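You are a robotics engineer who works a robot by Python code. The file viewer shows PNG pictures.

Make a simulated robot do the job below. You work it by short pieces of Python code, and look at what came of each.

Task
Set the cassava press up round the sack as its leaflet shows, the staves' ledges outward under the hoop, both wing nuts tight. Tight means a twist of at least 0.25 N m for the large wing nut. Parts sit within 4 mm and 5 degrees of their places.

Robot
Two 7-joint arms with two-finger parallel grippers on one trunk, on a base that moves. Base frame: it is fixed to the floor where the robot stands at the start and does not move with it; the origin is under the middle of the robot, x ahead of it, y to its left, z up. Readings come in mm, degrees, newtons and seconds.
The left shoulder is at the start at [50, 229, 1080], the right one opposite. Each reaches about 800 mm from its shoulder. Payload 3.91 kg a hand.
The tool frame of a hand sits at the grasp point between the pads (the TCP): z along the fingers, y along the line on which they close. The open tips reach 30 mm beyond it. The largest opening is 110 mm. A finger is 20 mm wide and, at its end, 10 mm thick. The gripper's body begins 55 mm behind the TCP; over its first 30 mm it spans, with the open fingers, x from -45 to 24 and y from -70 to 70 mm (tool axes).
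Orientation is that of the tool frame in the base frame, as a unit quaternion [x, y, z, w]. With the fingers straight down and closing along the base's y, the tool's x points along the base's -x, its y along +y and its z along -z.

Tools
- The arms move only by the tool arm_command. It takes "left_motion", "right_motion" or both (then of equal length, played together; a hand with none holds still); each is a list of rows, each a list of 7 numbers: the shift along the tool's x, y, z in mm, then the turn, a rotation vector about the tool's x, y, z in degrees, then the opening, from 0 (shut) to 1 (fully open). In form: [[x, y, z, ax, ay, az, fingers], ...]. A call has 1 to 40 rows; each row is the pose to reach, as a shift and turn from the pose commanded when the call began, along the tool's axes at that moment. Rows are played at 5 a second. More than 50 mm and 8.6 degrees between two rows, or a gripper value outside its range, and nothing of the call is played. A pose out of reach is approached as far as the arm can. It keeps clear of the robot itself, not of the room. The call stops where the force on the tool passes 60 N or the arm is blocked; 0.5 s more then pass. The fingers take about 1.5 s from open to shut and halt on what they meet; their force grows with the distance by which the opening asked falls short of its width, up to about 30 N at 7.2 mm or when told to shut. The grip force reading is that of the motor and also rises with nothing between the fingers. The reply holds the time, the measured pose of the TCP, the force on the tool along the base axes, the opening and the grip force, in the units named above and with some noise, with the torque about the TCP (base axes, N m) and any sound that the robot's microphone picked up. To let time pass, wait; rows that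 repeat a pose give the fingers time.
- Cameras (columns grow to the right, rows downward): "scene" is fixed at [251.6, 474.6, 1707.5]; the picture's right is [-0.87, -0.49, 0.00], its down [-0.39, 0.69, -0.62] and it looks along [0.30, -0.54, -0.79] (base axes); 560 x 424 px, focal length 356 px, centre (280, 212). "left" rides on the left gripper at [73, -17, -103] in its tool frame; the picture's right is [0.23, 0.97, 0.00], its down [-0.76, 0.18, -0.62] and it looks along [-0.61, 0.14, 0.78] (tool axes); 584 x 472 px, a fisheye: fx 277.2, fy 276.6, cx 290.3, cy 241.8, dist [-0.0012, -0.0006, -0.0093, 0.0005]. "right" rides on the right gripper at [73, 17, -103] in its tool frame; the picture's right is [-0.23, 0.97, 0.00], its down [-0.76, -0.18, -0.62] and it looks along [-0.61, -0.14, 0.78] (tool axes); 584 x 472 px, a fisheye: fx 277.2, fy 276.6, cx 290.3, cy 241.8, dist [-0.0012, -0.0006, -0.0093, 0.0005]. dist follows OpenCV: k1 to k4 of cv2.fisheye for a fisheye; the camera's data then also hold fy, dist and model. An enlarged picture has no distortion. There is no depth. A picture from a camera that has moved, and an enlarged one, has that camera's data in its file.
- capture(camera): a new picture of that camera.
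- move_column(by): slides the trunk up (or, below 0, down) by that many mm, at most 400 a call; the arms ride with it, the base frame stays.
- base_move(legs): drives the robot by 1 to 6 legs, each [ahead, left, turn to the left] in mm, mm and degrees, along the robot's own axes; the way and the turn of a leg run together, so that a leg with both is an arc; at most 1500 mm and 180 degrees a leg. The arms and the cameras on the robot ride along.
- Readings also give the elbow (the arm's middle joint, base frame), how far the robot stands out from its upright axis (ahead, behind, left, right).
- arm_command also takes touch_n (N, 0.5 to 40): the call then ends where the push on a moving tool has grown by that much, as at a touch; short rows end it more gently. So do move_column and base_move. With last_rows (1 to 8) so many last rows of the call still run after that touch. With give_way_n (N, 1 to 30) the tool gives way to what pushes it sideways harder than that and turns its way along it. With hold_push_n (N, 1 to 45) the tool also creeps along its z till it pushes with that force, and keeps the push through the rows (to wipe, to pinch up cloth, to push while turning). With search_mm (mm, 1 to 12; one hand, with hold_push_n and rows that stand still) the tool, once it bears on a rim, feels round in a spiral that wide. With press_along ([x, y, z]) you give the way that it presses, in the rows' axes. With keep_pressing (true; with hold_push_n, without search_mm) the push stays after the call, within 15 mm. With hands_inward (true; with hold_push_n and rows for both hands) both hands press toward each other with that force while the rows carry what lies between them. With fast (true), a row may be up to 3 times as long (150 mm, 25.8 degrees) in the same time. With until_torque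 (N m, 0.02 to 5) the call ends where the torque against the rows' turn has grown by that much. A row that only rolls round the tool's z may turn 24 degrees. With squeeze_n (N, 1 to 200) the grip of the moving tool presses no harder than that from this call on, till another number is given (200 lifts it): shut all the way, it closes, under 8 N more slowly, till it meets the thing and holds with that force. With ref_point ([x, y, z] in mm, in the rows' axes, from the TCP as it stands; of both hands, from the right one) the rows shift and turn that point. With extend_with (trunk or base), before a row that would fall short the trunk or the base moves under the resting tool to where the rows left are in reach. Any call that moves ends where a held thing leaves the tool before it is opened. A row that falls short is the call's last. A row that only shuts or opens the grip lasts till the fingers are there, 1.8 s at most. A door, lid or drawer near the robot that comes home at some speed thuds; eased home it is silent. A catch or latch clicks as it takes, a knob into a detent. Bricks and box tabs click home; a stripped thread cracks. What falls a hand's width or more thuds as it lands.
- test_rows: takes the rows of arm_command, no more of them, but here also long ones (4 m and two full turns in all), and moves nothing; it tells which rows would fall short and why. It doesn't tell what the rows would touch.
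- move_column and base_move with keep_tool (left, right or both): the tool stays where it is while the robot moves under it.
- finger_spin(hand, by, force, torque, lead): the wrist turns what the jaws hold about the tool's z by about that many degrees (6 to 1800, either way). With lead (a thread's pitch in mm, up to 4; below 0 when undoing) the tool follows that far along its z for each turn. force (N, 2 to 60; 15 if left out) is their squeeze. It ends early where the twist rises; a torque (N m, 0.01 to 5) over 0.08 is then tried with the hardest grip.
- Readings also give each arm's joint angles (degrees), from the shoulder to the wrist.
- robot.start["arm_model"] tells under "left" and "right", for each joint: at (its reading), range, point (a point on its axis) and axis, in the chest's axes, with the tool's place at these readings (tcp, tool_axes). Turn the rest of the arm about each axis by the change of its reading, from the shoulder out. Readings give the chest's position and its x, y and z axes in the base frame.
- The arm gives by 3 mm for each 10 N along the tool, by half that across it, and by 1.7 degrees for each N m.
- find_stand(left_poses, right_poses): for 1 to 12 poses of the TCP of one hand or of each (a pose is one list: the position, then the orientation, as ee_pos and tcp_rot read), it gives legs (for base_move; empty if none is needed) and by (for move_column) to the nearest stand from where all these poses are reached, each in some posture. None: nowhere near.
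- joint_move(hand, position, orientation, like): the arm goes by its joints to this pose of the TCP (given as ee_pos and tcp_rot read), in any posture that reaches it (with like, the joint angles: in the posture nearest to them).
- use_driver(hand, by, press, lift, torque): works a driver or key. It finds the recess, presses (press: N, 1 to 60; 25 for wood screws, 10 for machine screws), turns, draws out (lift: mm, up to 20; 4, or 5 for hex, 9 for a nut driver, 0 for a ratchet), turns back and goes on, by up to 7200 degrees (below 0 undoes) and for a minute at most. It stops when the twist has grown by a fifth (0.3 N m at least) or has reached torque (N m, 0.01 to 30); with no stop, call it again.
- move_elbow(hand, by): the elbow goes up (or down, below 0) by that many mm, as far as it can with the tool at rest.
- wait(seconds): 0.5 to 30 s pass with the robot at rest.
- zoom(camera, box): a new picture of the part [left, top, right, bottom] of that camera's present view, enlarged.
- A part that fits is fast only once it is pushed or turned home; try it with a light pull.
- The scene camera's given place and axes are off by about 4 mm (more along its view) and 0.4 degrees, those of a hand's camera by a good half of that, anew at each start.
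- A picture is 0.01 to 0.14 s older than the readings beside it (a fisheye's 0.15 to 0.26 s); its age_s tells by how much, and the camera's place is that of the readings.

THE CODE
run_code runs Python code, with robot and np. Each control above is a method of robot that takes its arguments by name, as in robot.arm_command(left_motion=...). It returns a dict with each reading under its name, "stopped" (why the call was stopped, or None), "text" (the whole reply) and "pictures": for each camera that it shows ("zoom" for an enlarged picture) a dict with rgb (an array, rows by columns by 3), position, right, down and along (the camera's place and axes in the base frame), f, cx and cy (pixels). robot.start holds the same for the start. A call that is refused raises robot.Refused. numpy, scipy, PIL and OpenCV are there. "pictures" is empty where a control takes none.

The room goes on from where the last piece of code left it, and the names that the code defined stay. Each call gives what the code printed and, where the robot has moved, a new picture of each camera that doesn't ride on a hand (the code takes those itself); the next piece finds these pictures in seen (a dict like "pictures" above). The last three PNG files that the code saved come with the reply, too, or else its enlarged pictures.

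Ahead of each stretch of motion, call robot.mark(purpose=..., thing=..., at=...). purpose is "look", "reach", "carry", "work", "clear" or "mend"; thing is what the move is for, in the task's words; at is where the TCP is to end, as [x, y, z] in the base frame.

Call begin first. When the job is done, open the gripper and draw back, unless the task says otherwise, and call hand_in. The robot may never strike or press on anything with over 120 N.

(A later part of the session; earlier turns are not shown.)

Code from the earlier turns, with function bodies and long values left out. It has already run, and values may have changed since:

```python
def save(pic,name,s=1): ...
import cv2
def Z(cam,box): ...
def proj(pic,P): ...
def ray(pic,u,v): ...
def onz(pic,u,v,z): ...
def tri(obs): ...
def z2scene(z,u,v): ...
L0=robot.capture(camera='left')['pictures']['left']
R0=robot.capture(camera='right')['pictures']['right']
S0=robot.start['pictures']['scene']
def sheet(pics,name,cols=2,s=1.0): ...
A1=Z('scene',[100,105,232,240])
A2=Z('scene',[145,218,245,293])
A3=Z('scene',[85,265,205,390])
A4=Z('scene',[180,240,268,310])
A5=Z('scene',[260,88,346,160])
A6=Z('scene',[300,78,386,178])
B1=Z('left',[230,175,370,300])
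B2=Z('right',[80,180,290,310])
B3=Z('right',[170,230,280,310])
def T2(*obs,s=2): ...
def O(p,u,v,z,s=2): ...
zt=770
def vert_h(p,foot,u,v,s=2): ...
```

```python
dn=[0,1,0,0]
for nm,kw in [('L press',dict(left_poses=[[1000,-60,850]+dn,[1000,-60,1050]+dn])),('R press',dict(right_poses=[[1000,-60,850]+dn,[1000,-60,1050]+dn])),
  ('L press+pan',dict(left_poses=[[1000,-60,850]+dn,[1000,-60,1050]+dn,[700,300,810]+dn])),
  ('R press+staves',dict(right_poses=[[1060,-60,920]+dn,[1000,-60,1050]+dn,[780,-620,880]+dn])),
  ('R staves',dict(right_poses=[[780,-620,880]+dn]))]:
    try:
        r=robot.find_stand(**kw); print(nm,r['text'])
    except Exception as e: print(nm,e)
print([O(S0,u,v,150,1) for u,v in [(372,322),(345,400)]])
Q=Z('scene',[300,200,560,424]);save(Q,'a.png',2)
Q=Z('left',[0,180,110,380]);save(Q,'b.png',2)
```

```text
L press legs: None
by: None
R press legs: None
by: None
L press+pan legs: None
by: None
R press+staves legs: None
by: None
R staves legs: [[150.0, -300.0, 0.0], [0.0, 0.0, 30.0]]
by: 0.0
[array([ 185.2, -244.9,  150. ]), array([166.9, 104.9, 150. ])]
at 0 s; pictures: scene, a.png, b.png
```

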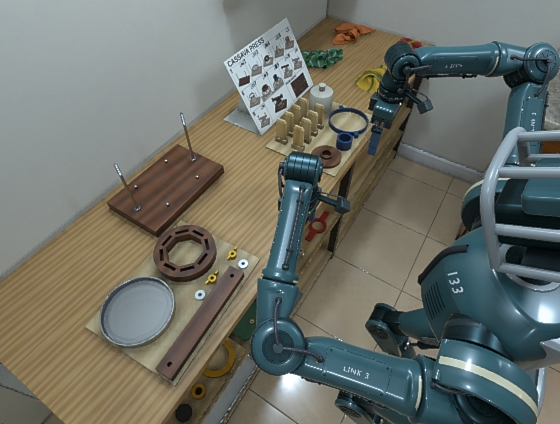

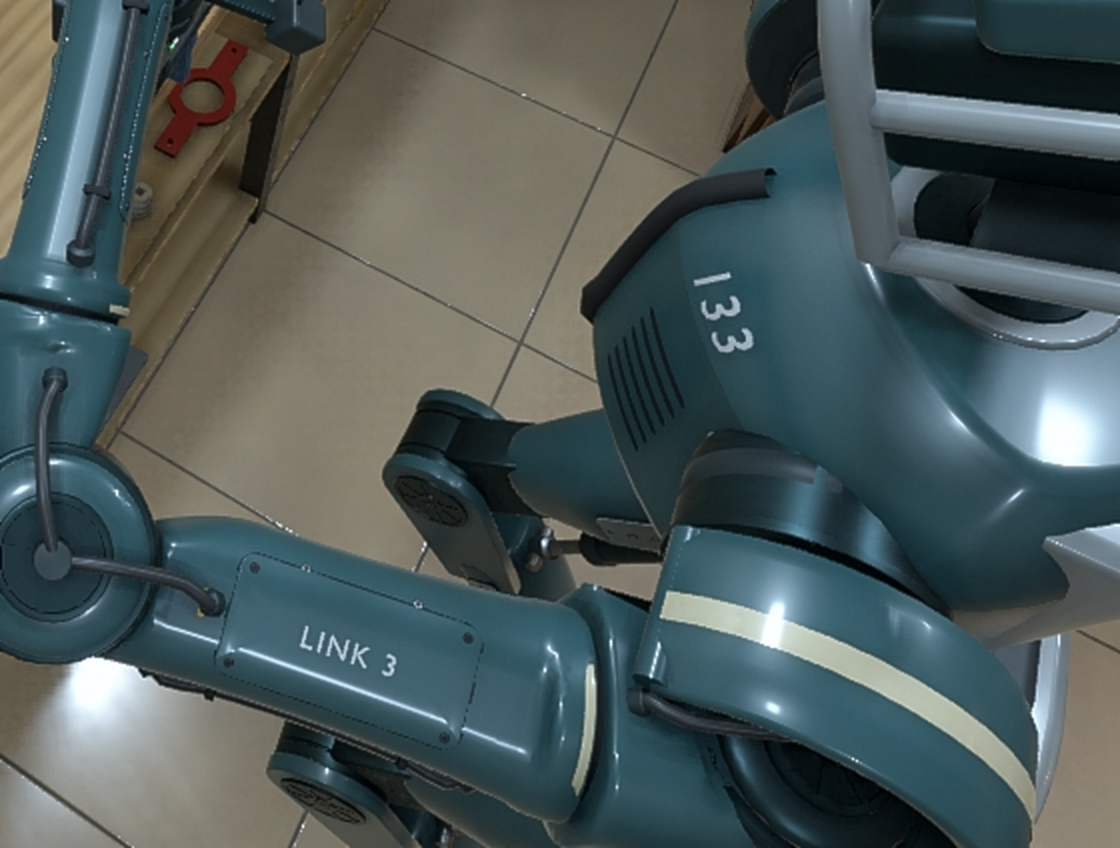

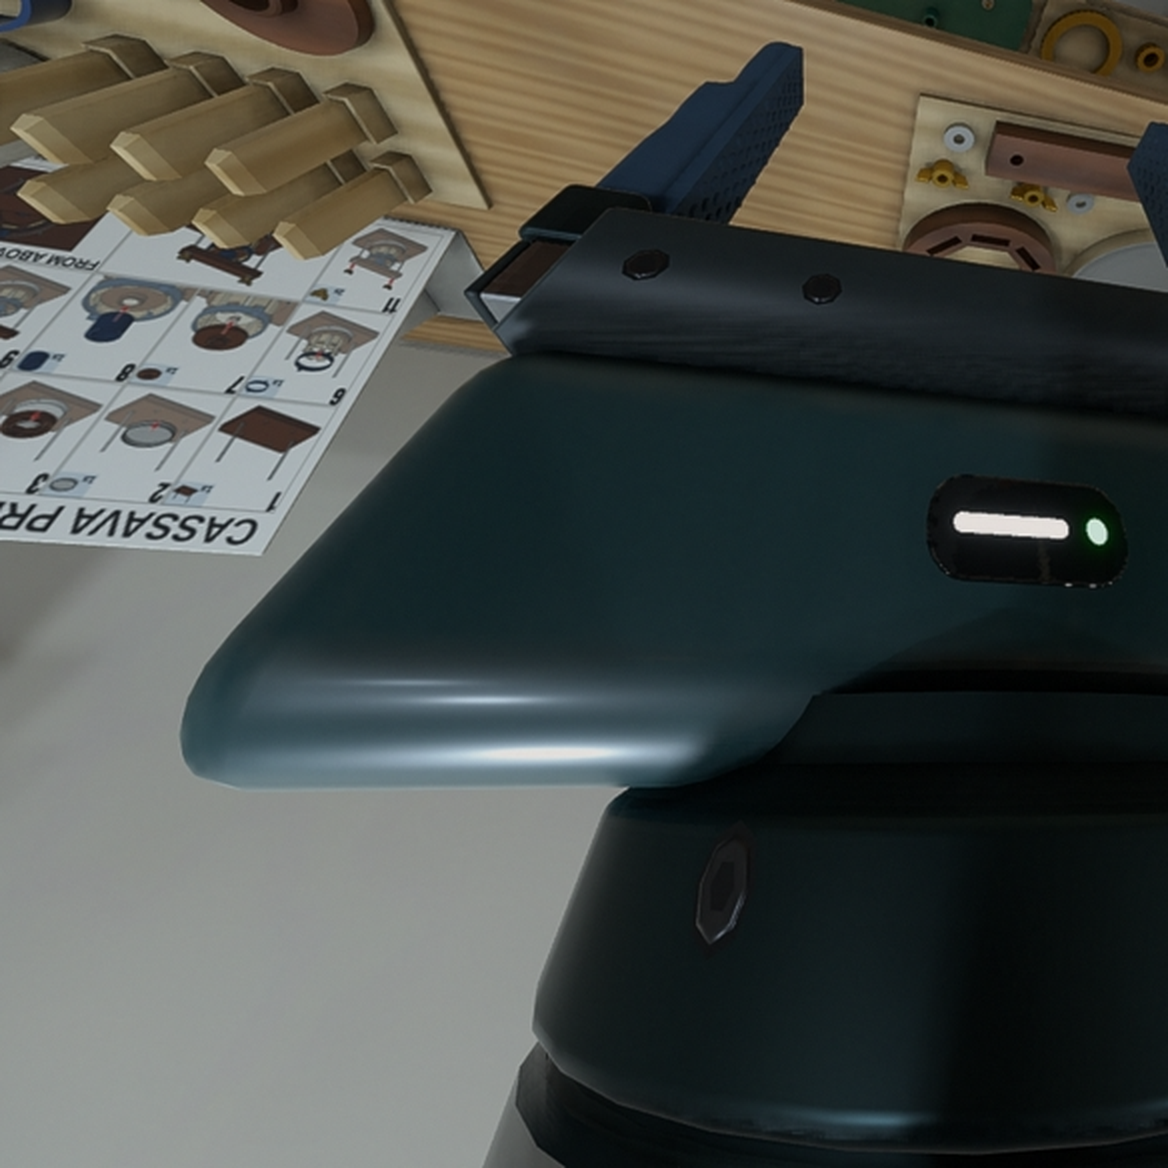

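```python
from scipy.spatial.transform import Rotation as Rot
import time
def Rd(yaw=0,lean=0):
    # fingers down; yaw about world z (0: tool x = -X); lean>0 tips the fingers toward -tool x (forward)
    return Rot.from_euler('z',yaw,degrees=True)*Rot.from_euler('y',-lean,degrees=True)*Rot.from_quat([0,1,0,0])
print(Rd(0,30).apply([0,0,1]))
for x in (800,850,900,950,1000):
  for h in ('left','right'):
    t=time.time()
    r=robot.find_stand(**{h+'_poses':[[x,-60,870]+dn]}); print(x,h,r['text'].replace('\n',' '),round(time.time()-t,1))
```

```text
[ 0.5  0.  -0.9]
800 left legs: [[150.0, -225.0, 0.0], [0.0, 0.0, -30.0]] by: 0.0 0.8
800 right legs: [[225.0, 225.0, 0.0], [0.0, 0.0, 15.0]] by: 0.0 0.7
850 left legs: [[150.0, -75.0, 0.0], [0.0, 0.0, -60.0]] by: 0.0 1.0
850 right legs: [[225.0, 225.0, 0.0], [0.0, 0.0, 30.0]] by: 0.0 0.8
900 left legs: [[150.0, -75.0, 0.0], [0.0, 0.0, -60.0]] by: 0.0 0.8
900 right legs: [[225.0, 225.0, 0.0], [0.0, 0.0, 60.0]] by: 0.0 0.7
950 left legs: [[150.0, -75.0, 0.0], [0.0, 0.0, -60.0]] by: 0.0 0.7
950 right legs: [[225.0, 225.0, 0.0], [0.0, 0.0, 60.0]] by: 0.0 0.7
1000 left legs: None by: None 0.6
1000 right legs: None by: None 0.7
at 0 s; pictures: scene
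```

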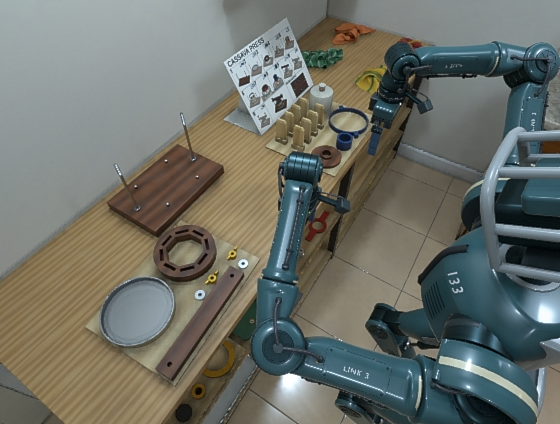

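```python
K1=Z('right',[290,0,470,110]);K2=Z('left',[300,0,400,80])
save(K1,'a.png',1);save(K2,'b.png',1)
AM=robot.start['arm_model']
def fk(h,q,full=False):
    m=AM[h];R=np.eye(3);t=np.zeros(3);pts=[]
    for i in range(7):
        a=np.array(m['axis'][i]);a=a/np.linalg.norm(a);p=np.array(m['point'][i])
        Ri=Rot.from_rotvec(a*np.radians(q[i]-m['at'][i])).as_matrix()
        pts.append(R@p+t)
        t=R@(p-Ri@p)+t;R=R@Ri
    P=R@np.array(m['tcp'])+t;Rt=R@np.array(m['tool_axes']).T
    return (P,Rt,pts) if full else (P,Rt)
from scipy.optimize import least_squares
def ik(h,P,R,chest,head=0,q0=None,n=6,seed=0):
    Rc=Rot.from_euler('z',head,degrees=True)
    Pl=Rc.inv().apply(np.array(P,float)-chest);Rl=(Rc.inv()*R).as_matrix()
    rg=np.array(AM[h]['range']);rng=np.random.default_rng(seed);out=[]
    for k in range(n):
        s=np.array(q0 if (q0 is not None and k==0) else rng.uniform(rg[:,0]*0.8+rg[:,1]*0.2,rg[:,0]*.2+rg[:,1]*.8),float)
        s=np.clip(s,rg[:,0]+.1,rg[:,1]-.1)
        def f(q):
            p,r=fk(h,q)
            return np.r_[p-Pl,200*Rot.from_matrix(r@Rl.T).as_rotvec(),0.002*(q-s)]
        r=least_squares(f,s,bounds=(rg[:,0],rg[:,1]),max_nfev=60)
        e=np.linalg.norm(r.fun[:6])
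        out.append((e,r.x))
    return out
print(fk('left',robot.start['left_joint angles']))
```

```text
(array([440. ,  52.1, -21.4]), array([[-1.,  0.,  0.],
       [ 0.,  1., -0.],
       [-0., -0., -1.]]))
at 0 s; pictures: a.png, b.png
```

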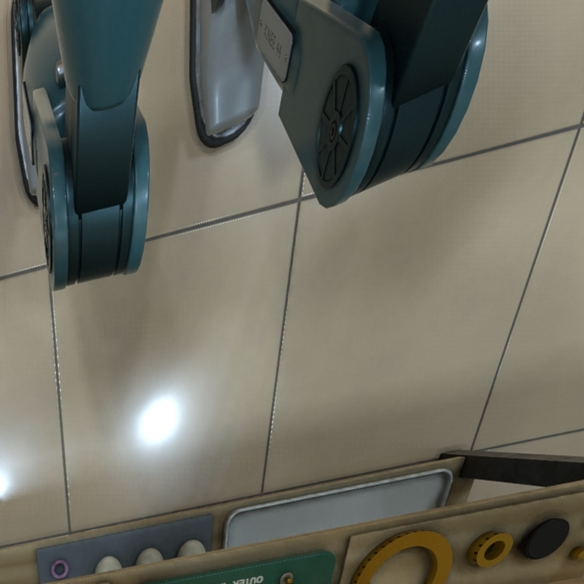

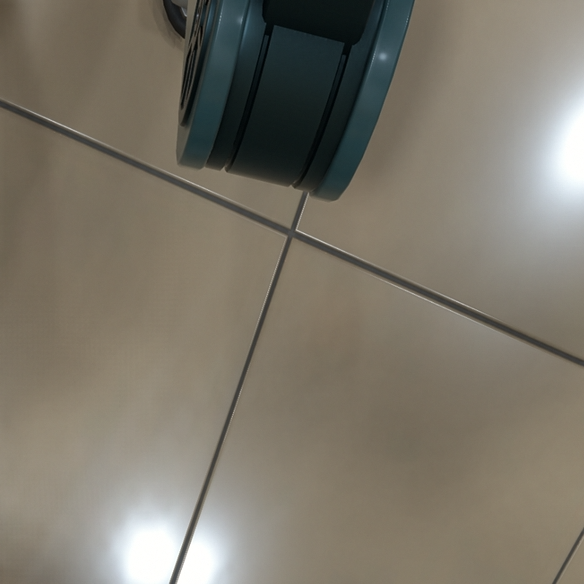

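```python
print(T2((K1,385,185),(K2,262,183),s=1))
Q=Z('scene',[300,200,560,424])
print(T2((K1,95,284),(Q,200,217),s=1))
for yy in (-100,-180,-260):
  r=robot.find_stand(left_poses=[[680,280,810]+dn,[680,-190,850]+dn],right_poses=[[760,-720,880]+dn,[690,yy,900]+dn]); print(r['text'])
r=robot.find_stand(right_poses=[[780,-330,880]+dn],left_poses=[[780,0,880]+dn]); print(r['text'])
r=robot.find_stand(right_poses=[[840,-330,880]+dn],left_poses=[[840,100,880]+dn]); print(r['text'])
r=robot.find_stand(right_poses=[[870,-330,880]+dn],left_poses=[[870,100,880]+dn]); print(r['text'])
```

```text
(array([214.6, 142.7, 436.5]), array([0.6, 0.6]))
(array([ 213.5, -146.1,  413.4]), array([0.1, 0.1]))
legs: None
by: None
legs: None
by: None
legs: None
by: None
legs: None
by: None
legs: None
by: None
legs: None
by: None
at 0 s; pictures: scene, 046_zoom.png
```

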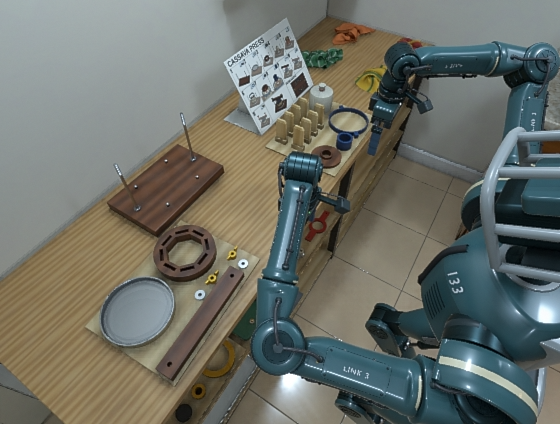

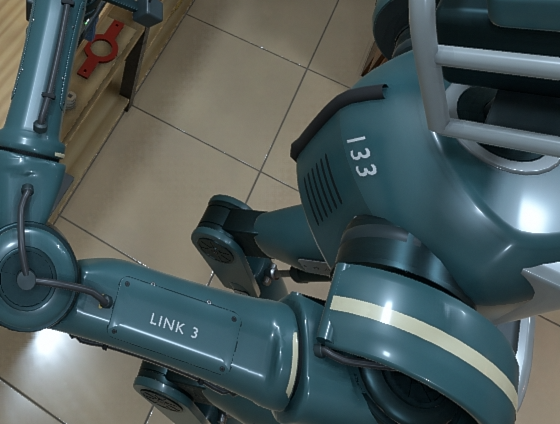

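```python
K1=Z('right',[200,80,500,180]);K2=Z('left',[80,50,450,220])
save(K1,'a.png',2);save(K2,'b.png',2)
```

```text
at 0 s; pictures: a.png, b.png
```

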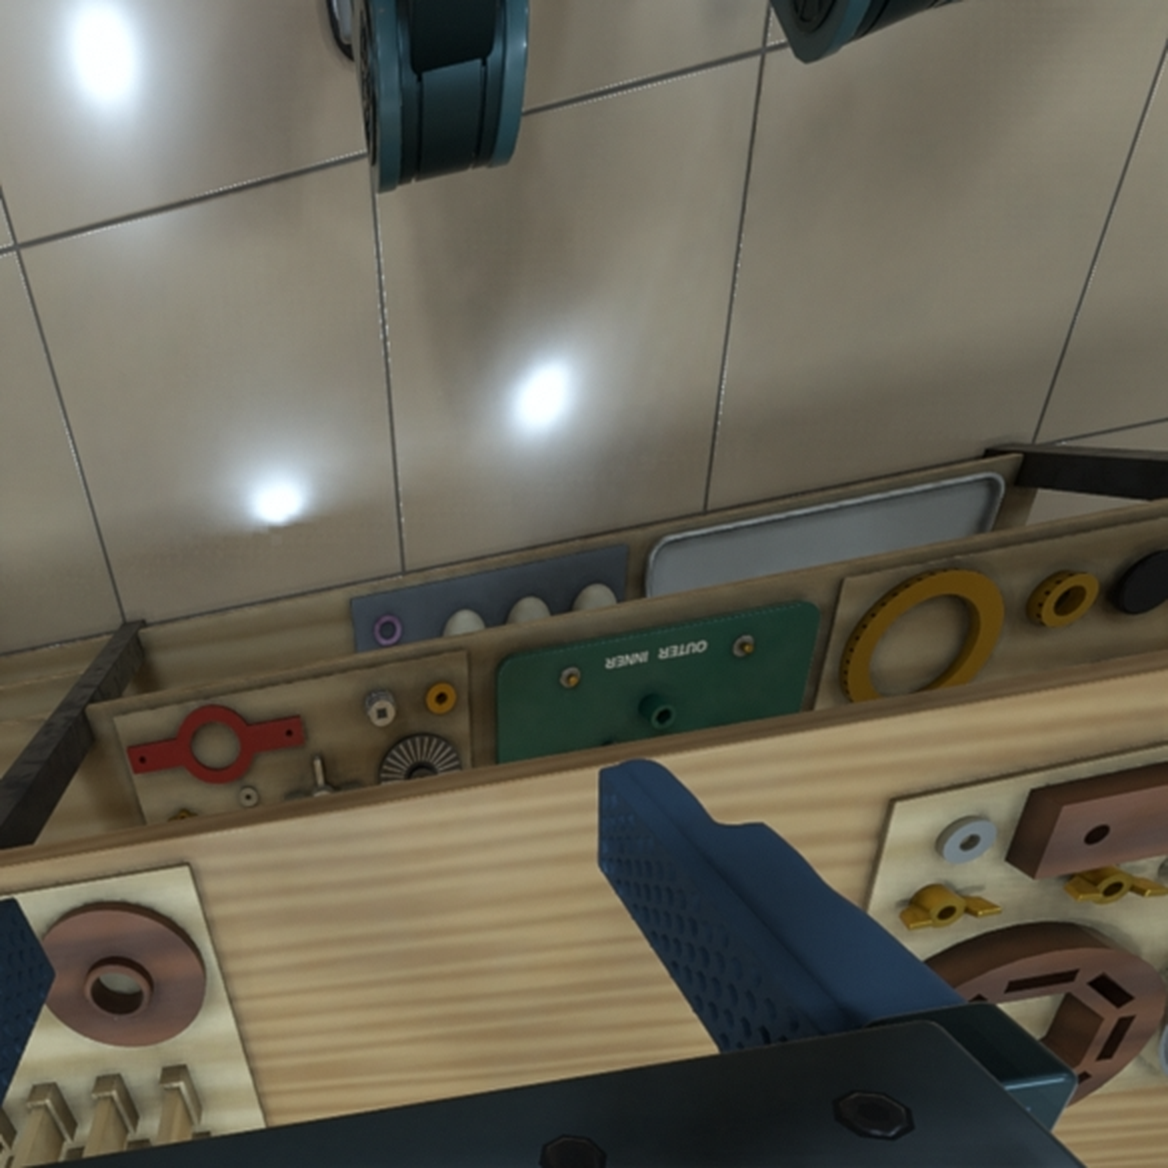

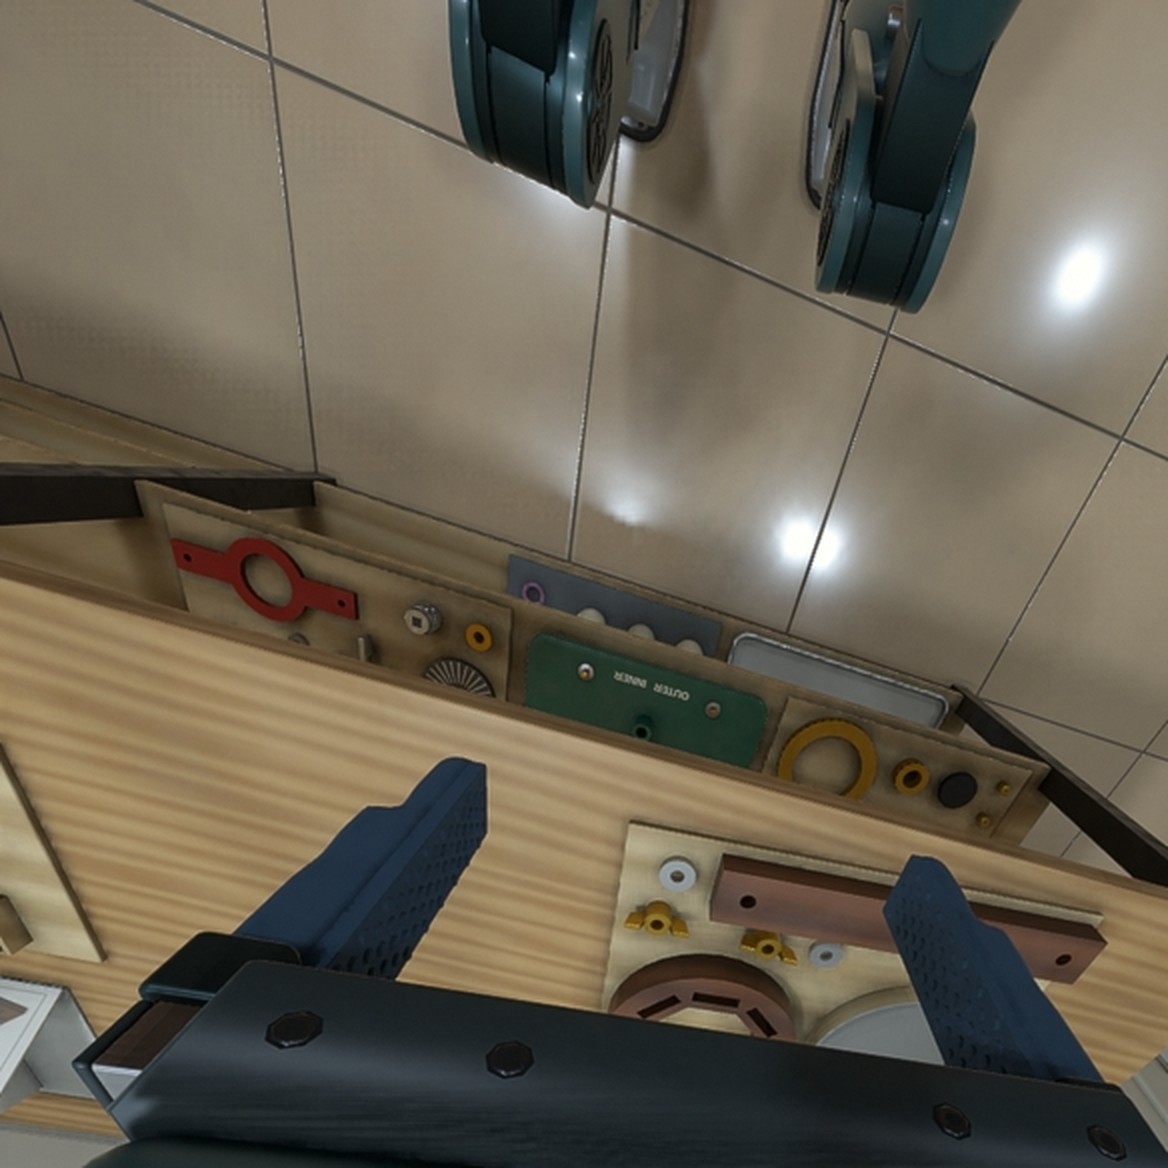

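```python
for a,b in [((87,706),(136,482)),((1022,455),(963,696)),((146,621),(335,480)),((143,760),(188,558)),((743,646),(713,710)),((190,864),(0,740)),((893,800),(629,823)),((969,842),(678,875)),((946,910),(657,921)),((1097,833),(748,902)),((765,50),(890,334)),((376,152),(609,211))]:
    print(T2((K1,*a),(K2,*b)))
```

```text
(array([ 497.8, -536.9,  423.8]), array([2.1, 2.1]))
(array([558.6, 560.4,  82.6]), array([0.8, 0.8]))
(array([ 498. , -538. ,   30.8]), array([0.8, 0.8]))
(array([ 556. , -496.6,  438.6]), array([0., 0.]))
(array([580.2,  90.2, 443.6]), array([0.6, 0.6]))
(array([ 561.8, -391.8,  781. ]), array([41.5, 41.5]))
(array([567.9,  22.5, 789.6]), array([1.6, 1.6]))
(array([598.8,  65.2, 800. ]), array([0.3, 0.3]))
(array([637.8,  56.6, 810.8]), array([0.1, 0.1]))
(array([597.6, 119.3, 818. ]), array([1.2, 1.2]))
(array([147.3, 247.7,   6.2]), array([0.4, 0.4]))
(array([ 132.3, -150.1,   35.4]), array([0.9, 0.9]))
at 0 s; pictures: none, as the robot has not moved
```

```python
def show(h,P,R,chest,head,n=10):
    o=ik(h,P,R,np.array(chest,float),head,n=n)
    good=[(e,q) for e,q in o if e<1]
    print(h,P,'ok',len(good),'best',round(min(e for e,q in o),1))
    for e,q in good[:6]:
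        el=Rot.from_euler('z',head,degrees=True).apply(fk(h,q,True)[2][3])+chest
        print('   ',q.round(0),el.round(0))
ch=[255,-180,1110]
show('right',[985,-200,900],Rd(10,70),ch,-3)
show('left',[1000,73,900],Rd(0,70),ch,-3)
show('right',[690,-190,920],Rd(0),ch,-3)
show('right',[760,-720,860],Rd(0),ch,-3)
show('left',[690,-190,920],Rd(0),ch,-3)
show('left',[690,-330,1030],Rd(0),ch,-3)
```

```text
right [985, -200, 900] ok 9 best 0.0
    [ 66.   3. -73.  52.   2. -37.  67.] [ 579. -423.  990.]
    [  87.    1. -120.   52. -164.   33.  -75.] [ 603. -413. 1086.]
    [ 46. -21.  -5.  52. -19. -31.   8.] [ 521. -308.  926.]
    [ 52.  -8. -35.  52. -10. -35.  35.] [ 545. -372.  933.]
    [ 47. -19. -10.  52. -17. -32.  13.] [ 524. -319.  925.]
    [  87.    1. -120.   52. -164.   33.  -75.] [ 603. -413. 1086.]
left [1000, 73, 900] ok 5 best 0.0
    [ 57.  36. -59.  69.   9. -34.  59.] [550. 202. 977.]
    [ 44. -10.  27.  69.   1. -40. -28.] [540. -12. 902.]
    [ 54.  34. -52.  69.   9. -35.  53.] [547. 195. 964.]
    [ 40.   3.   6.  69.   4. -39.  -6.] [532.  53. 886.]
    [ 41.  18. -17.  69.   7. -38.  18.] [532. 124. 900.]
right [690, -190, 920] ok 5 best 0.0
    [ 92.  13. -93.  91.  92. -88.  76.] [ 597. -476. 1121.]
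    [  90.   13.  -90.   91.  -90.   90. -104.] [ 597. -476. 1108.]
    [ 100.   12. -102.   91.  -80.   80. -105.] [ 594. -471. 1160.]
    [  76.   11.  -73.   91.   76. -105.   74.] [ 591. -465. 1039.]
    [  66.    6.  -60.   91.   64. -115.   70.] [ 578. -443.  991.]
right [760, -720, 860] ok 7 best 0.0
    [ 106.   50. -139.   53.  -58.   68.  169.] [ 486. -651. 1152.]
    [  97.    8.  118.   53. -114.  -71.  -58.] [ 593. -485. 1138.]
    [ 84.   4.  92.  53. -87. -85. -61.] [ 596. -469. 1078.]
    [-66. 146.  -0.  54. -16.  57. 154.] [ 526. -598. 1196.]
    [  54.   42.  -17.   53. -140.  105.  164.] [ 482. -624.  986.]
    [  53.   40.  -13.   53.   36. -106.  -18.] [ 485. -619.  982.]
left [690, -190, 920] ok 5 best 0.0
    [  98.   17. -100.   95.   97.  -82.   80.] [ 620.  100. 1149.]
    [ 89.  17. -88.  95. -91.  91. -99.] [ 622.  103. 1104.]
    [  97.   17.  -98.   95.  -84.   83. -100.] [ 621.  101. 1143.]
    [  79.   16.  -76.   95.   80. -101.   80.] [ 618.   97. 1055.]
    [  65.   11.  -60.   95.   66. -115.   75.] [603.  72. 991.]
left [690, -330, 1030] ok 6 best 0.0
    [108. -10. -94.  63. 109. -92.  76.] [ 599.  -44. 1204.]
    [  86.  -15.  -60.   63.   71. -115.   76.] [ 606.  -68. 1099.]
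    [ 101.  -10.  -84.   63.  -82.   99. -102.] [ 607.  -45. 1172.]
    [ 106.  -10.  -91.   63.  -74.   94. -103.] [ 602.  -44. 1193.]
    [  92.  -13.  -70.   63.   82. -109.   78.] [ 610.  -56. 1127.]
    [  93.  -12.  -72.   63.   85. -107.   78.] [ 610.  -53. 1134.]
at 0 s; pictures: none, as the robot has not moved
```

```python
ST={k:v for k,v in robot.start.items() if k not in('pictures','text','arm_model')}
print(ST['left_ee_pos'],ST['left_tcp_rot'],ST['right_tcp_rot'])
RD=Rot.from_quat([0,1,0,0])
def E2R(e): return Rot.from_euler('ZYX',[e[0],-e[1],e[2]],degrees=True)*RD
def R2E(R,near=0):
    a=(R*RD.inv()).as_euler('ZYX',degrees=True); a[1]*=-1
    a[0]+=360*np.round((near-a[0])/360); return a
CMD={};G={'left':1.0,'right':1.0}
def meas(h):
    near=CMD[h][3] if h in CMD else 0
    return np.r_[ST[h+'_ee_pos'],R2E(Rot.from_quat(ST[h+'_tcp_rot']),near)]
def upd(r):
    ST.update({k:v for k,v in r.items() if k not in('pictures','text')}); return r
def resync(hs=('left','right')):
    for h in hs: CMD[h]=meas(h)
resync()
def W(p,yaw=None,lean=0,roll=0,g=None,v=None): return dict(p=np.array(p,float),e=(yaw,lean,roll),g=g,v=v)
def dense(start,g0,wps,v=42,w=7.8):
    pts=[np.r_[start,g0]];T=[0]
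    for k in wps:
        a=pts[-1]; e=[a[3] if k['e'][0] is None else k['e'][0],k['e'][1],k['e'][2]]
        b=np.r_[k['p'],e,a[6] if k['g'] is None else k['g']]
        ang=np.linalg.norm(b[3:6]-a[3:6])
        dt=max(np.linalg.norm(b[:3]-a[:3])/(k['v'] or v),ang/w,abs(b[6]-a[6])*7.0,1e-3)
        pts.append(b);T.append(T[-1]+dt)
    return np.array(T),np.array(pts)
def sample(T,pts,n,sm):
    tot=T[-1]+sm
    ts=np.linspace(0,tot,n+1)[1:]
    off=np.linspace(-sm,0,21); wt=np.hanning(23)[1:-1]*.5+.5; wt/=wt.sum()
    out=np.zeros((n,7))
    for o,ww in zip(off,wt):
        out+=ww*np.stack([np.interp(ts+o,T,pts[:,j]) for j in range(7)],1)
    out[-1]=pts[-1]; return out
def torows(base,path):
    R0=E2R(base[3:6]);rows=[];prev=np.zeros(3)
    for s in path:
        rv=(R0.inv()*E2R(s[3:6])).as_rotvec(degrees=True);n=np.linalg.norm(rv)
        if n>1e-6:
            alt=rv*(1-360/n)
            if np.linalg.norm(alt-prev)<np.linalg.norm(rv-prev): rv=alt
        prev=rv
        rows.append([float(x) for x in np.r_[R0.inv().apply(s[:3]-base[:3]),rv,np.clip(s[6],0,1)].round(3)])
    return rows
def brief(r,hs=('left','right')):
    print('t',r.get('time'),'stopped:',r.get('stopped'))
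    for h in hs:
        print(' ',h,meas(h).round(1),'F',np.array(ST[h+'_force']),'T',np.round(ST[h+'_ft_torque'],2).tolist(),'w',ST[h+'_width'],'gf',ST[h+'_grasp_force'],'q',np.round(ST[h+'_joint angles']).astype(int).tolist())
    known=('time','left_','right_','trunk travel','robot x','stands out','chest')
    ex=[l for l in r['text'].split('\n') if not l.startswith(known)]
    if ex: print('  >>',' | '.join(ex))
def plan(left=None,right=None,v=42,w=7.8,sm=2.0,hold=0,rel=False):
    hs={h:x for h,x in(('left',left),('right',right)) if x is not None}
    bases={h:(meas(h) if rel else CMD[h].copy()) for h in hs}
    D={h:dense(bases[h],G[h],hs[h],v,w) for h in hs}
    n=max(1,int(np.ceil(max(D[h][0][-1] for h in hs)+sm-1e-6)))
    paths={h:sample(*D[h],n,sm) for h in hs}
    for h in hs:
        if hold: paths[h]=np.vstack([paths[h]]+[paths[h][-1:]]*hold)
    return bases,paths
def go(left=None,right=None,v=42,w=7.8,sm=2.0,hold=0,rel=False,test=False,quiet=False,**kw):
    bases,paths=plan(left,right,v,w,sm,hold,rel)
    args={h+'_motion':torows(bases[h],paths[h]) for h in paths}
    n=len(next(iter(args.values())))
    assert n<=40,n
    if test:
        r=robot.test_rows(**args); print(n,'rows:',r['text']); return r
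    r=upd(robot.arm_command(**args,**kw))
    for h in paths:
        if r['stopped'] or any(k in kw for k in('hold_push_n','give_way_n')):
            CMD[h]=meas(h); G[h]=float(paths[h][-1][6])
        else:
            if rel:
                Rb=E2R(bases[h][3:6]);Rc=E2R(CMD[h][3:6]);e=paths[h][-1]
                CMD[h]=np.r_[CMD[h][:3]+Rc.apply(Rb.inv().apply(e[:3]-bases[h][:3])),R2E(Rc*Rb.inv()*E2R(e[3:6]),e[3])]
            else: CMD[h]=paths[h][-1][:6].copy()
            G[h]=float(paths[h][-1][6])
    if not quiet: brief(r,list(paths))
    return r
def cap(h):
    r=robot.capture(camera=h); return r['pictures'][h]
print(CMD)
go(left=[W([640,290,930],3,70,g=0.55)],test=True)
```

```text
[439.5, 52.6, 1058.2] [0.0, 1.0, 0.0, 0.0] [0.001, 1.0, 0.0, 0.0]
{'left': array([ 439.5,   52.6, 1058.2,    0. ,   -0. ,    0. ]), 'right': array([ 380. , -293.7, 1114.2,   -0.1,   -0. ,    0. ])}
11 rows: every row is in reach
at 0 s; pictures: scene
```

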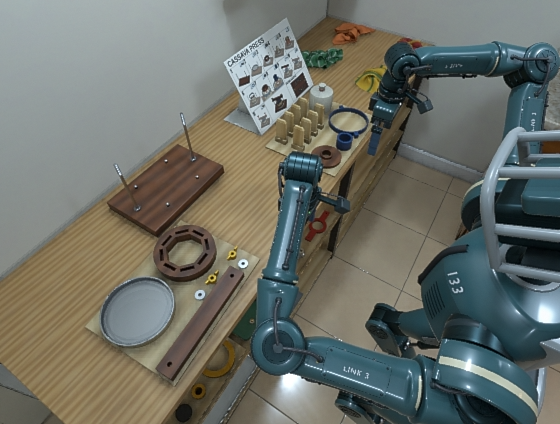

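```python
MOS0=[Z('scene',[u,v,u+93,v+70]) for u in range(80,380,70) for v in range(70,390,53)]
robot.mark(purpose='reach',thing='press base (its two rods)',at=[905,78,950])
r=upd(robot.move_column(by=50));resync();brief(r)
r=go(left=[W([635,297,950],1,70,g=0.55)])
L1=cap('left')
robot.mark(purpose='reach',thing='press base (its two rods)',at=[895,-215,950])
r=upd(robot.joint_move(hand='right',position=[641,3,950],orientation=E2R([13,70,0]).as_quat().tolist(),like=[55,10,-70,75,5,-40,67]));resync(['right']);brief(r)
print(ST['chest position'],ST['stands out'],ST['left_elbow'],ST['right_elbow'])
R1=cap('right');L1=cap('left')
sheet([L1,R1],'a.png',2,1.3)
```

```text
Traceback (most recent call last):
  File "code16", line 2, in <module>
    MOS0=[Z('scene',[u,v,u+93,v+70]) for u in range(80,380,70) for v in range(70,390,53)]
          ~^^^^^^^^^^^^^^^^^^^^^^^^^
  File "code2", line 4, in Z
    return robot.zoom(camera=cam,box=[float(b) for b in box])['pictures']['zoom']
           ~~~~~~~~~~^^^^^^^^^^^^^^^^^^^^^^^^^^^^^^^^^^^^^^^^
Refused: 458.0 is not a number from 0 to 424
at 0 s; pictures: 061_zoom.png, 062_zoom.png, 063_zoom.png
```

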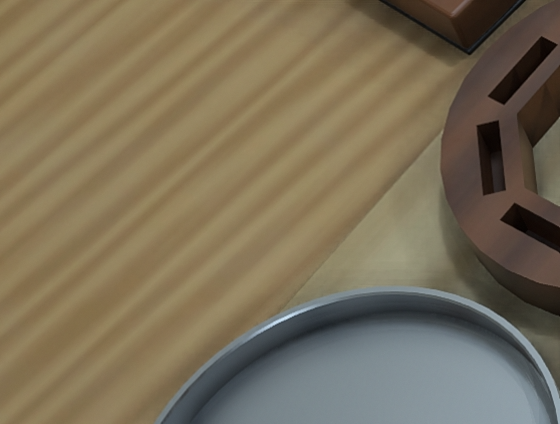

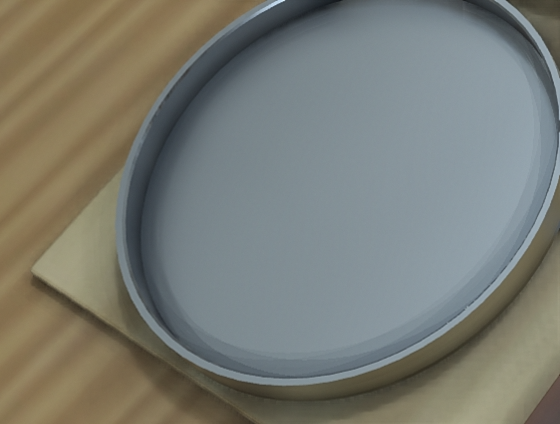

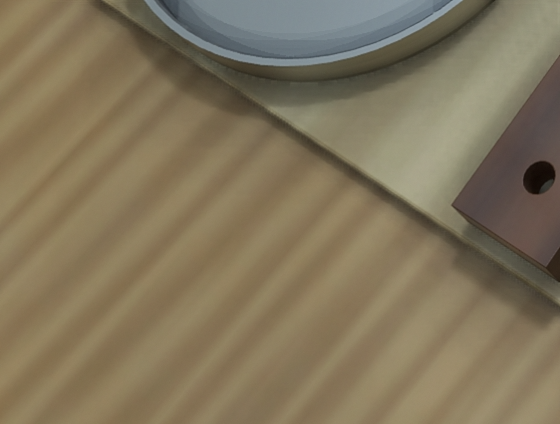

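```python
def mosaic(box,s=6.0):
    l,t,r_,b=box;Wd=int((r_-l)*s);Hd=int((b-t)*s)
    out=np.zeros((Hd,Wd,3),np.float32);w=np.zeros((Hd,Wd,1),np.float32)
    bw,bh=560/s,424/s
    F=355.8*s;cx=(280-l)*s;cy=(212-t)*s
    nx=max(1,int(np.ceil((r_-l-bw)/(bw*.9)))+1);ny=max(1,int(np.ceil((b-t-bh)/(bh*.9)))+1)
    for u in np.linspace(l,max(l,r_-bw),nx):
        for v in np.linspace(t,max(t,b-bh),ny):
            z=Z('scene',[u,v,min(u+bw,560),min(v+bh,424)]);k=F/z['f']
            M=np.array([[k,0,cx-k*z['cx']+.5*k-.5],[0,k,cy-k*z['cy']+.5*k-.5]])
            out+=cv2.warpAffine(z['rgb'].astype(np.float32),M,(Wd,Hd),flags=cv2.INTER_LINEAR)
            w+=cv2.warpAffine(np.ones(z['rgb'].shape[:2],np.float32),M,(Wd,Hd),flags=cv2.INTER_LINEAR)[...,None]
    p={k:v for k,v in z.items()};p.update(rgb=np.clip(out/np.maximum(w,1e-3),0,255).astype(np.uint8),f=F,cx=cx,cy=cy,cam='scene')
    return p
def Z(cam,box):
    p=robot.zoom(camera=cam,box=[float(b) for b in box])['pictures']['zoom'];p['cam']=cam
    if cam!='scene': p['tcp']=meas(cam)
    return p
def cap(h):
    p=robot.capture(camera=h)['pictures'][h];p['cam']=h
    if h!='scene': p['tcp']=meas(h)
    return p
for p in (S0,A1,A2,A3,A4,A5,A6): p['cam']='scene'
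for p in (L0,B1,K2): p['cam']='left'
for p in (R0,B2,B3,K1): p['cam']='right'
M0=mosaic([75,65,385,395])
robot.mark(purpose='reach',thing='press base (its two rods)',at=[905,78,950])
r=upd(robot.move_column(by=50));resync();brief(r)
r=go(left=[W([635,297,950],1,70,g=0.55)])
robot.mark(purpose='reach',thing='press base (its two rods)',at=[895,-215,950])
r=upd(robot.joint_move(hand='right',position=[641,3,950],orientation=E2R([13,70,0]).as_quat().tolist(),like=[55,10,-70,75,5,-40,67]));resync(['right']);brief(r)
print(ST['chest position'],ST['stands out'],ST['left_elbow'],ST['right_elbow'])
R1=cap('right');L1=cap('left')
sheet([L1,R1],'a.png',2,1.3)
```

```text
t 1.2 stopped: None
  left [ 441.4   52.5 1107.8    0.    -0.     0. ] F [0.2 0.1 0.1] T [0.01, -0.02, 0.03] w 110.0 gf 0.1 q [96, 18, -66, 90, 96, -115, 74]
  right [ 380.6 -295.1 1164.6   -0.1   -0.     0. ] F [ 0.2 -0.1  0.1] T [-0.02, -0.03, 0.0] w 110.0 gf 0.0 q [-17, 131, 37, 105, -49, 92, -145]
t 4.3 stopped: None
  left [633.9 297.7 950.4   1.1  70.   -0.3] F [0.  0.3 0.7] T [-0.01, -0.01, -0.01] w 60.4 gf 0.1 q [72, 58, -87, 99, 7, -43, 84]
  >> left joints allow a turn about the tool's z of: [300.0, -210.0]
t 9.3 stopped: None
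  left [633.9 297.4 950.3   1.1  70.   -0.3] F [-0.4  0.6 -0.4] T [0.01, 0.01, -0.03] w 60.4 gf 0.0 q [72, 58, -87, 99, 6, -43, 84]
  right [641.2   2.9 949.8  12.2  70.    0.5] F [ 0.  -0.1  0.3] T [0.01, 0.04, 0.02] w 110.0 gf 0.0 q [65, 17, -77, 86, 3, -57, 72]
[0.0, -0.1, 1129.1] [686.0, 295.0, 543.0, 367.0] [224.0, 476.5, 1073.8] [326.0, -303.5, 1005.3]
at 9 s; pictures: scene, a.png
```

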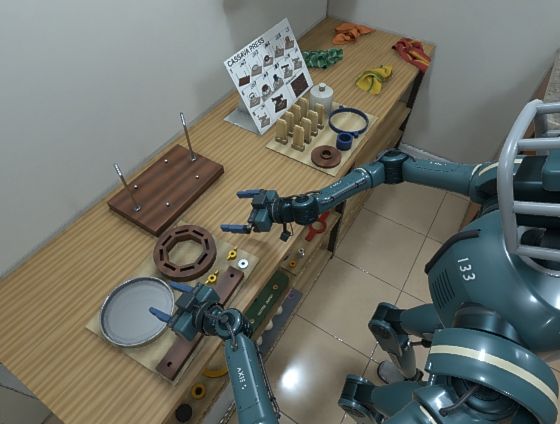

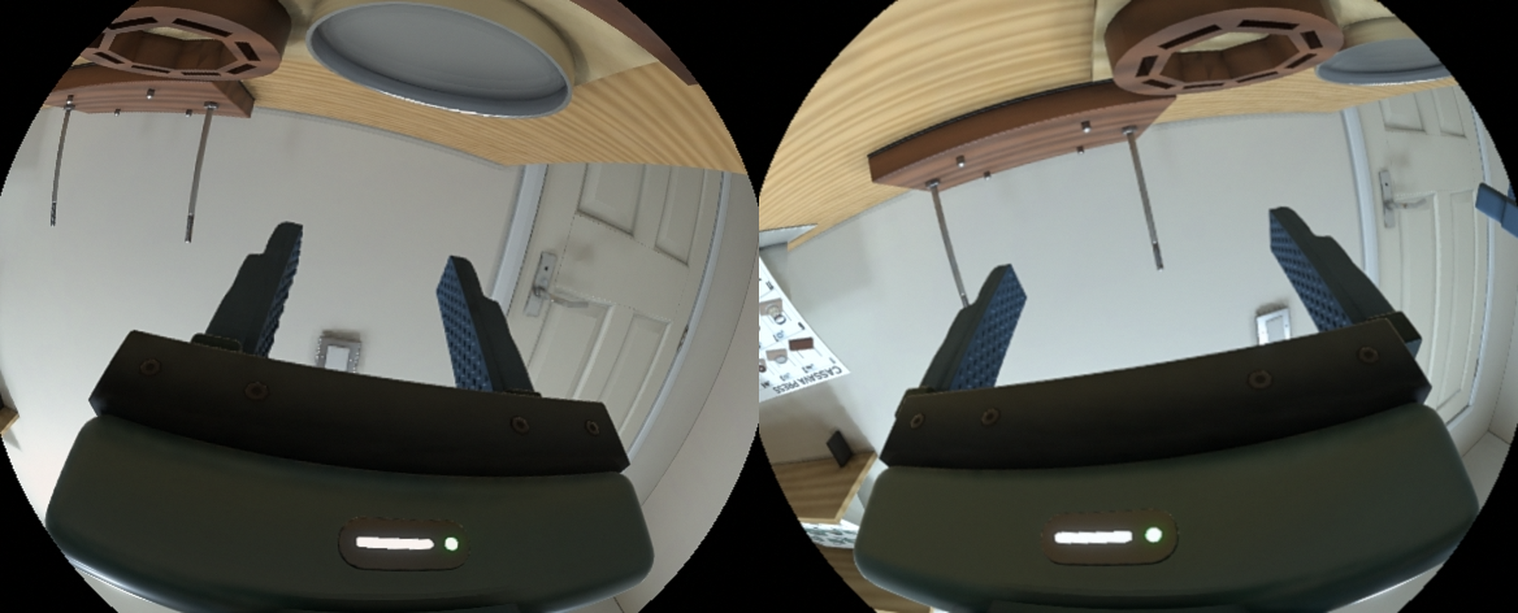

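```python
C1=Z('right',[70,50,340,240]);C2=Z('right',[255,0,455,90]);C3=Z('left',[20,0,240,200])
M1=mosaic([255,75,380,182])
save(C1,'a.png',2);save(C2,'b.png',2);save(C3,'c.png',2)
```

```text
at 9 s; pictures: a.png, b.png, c.png
```

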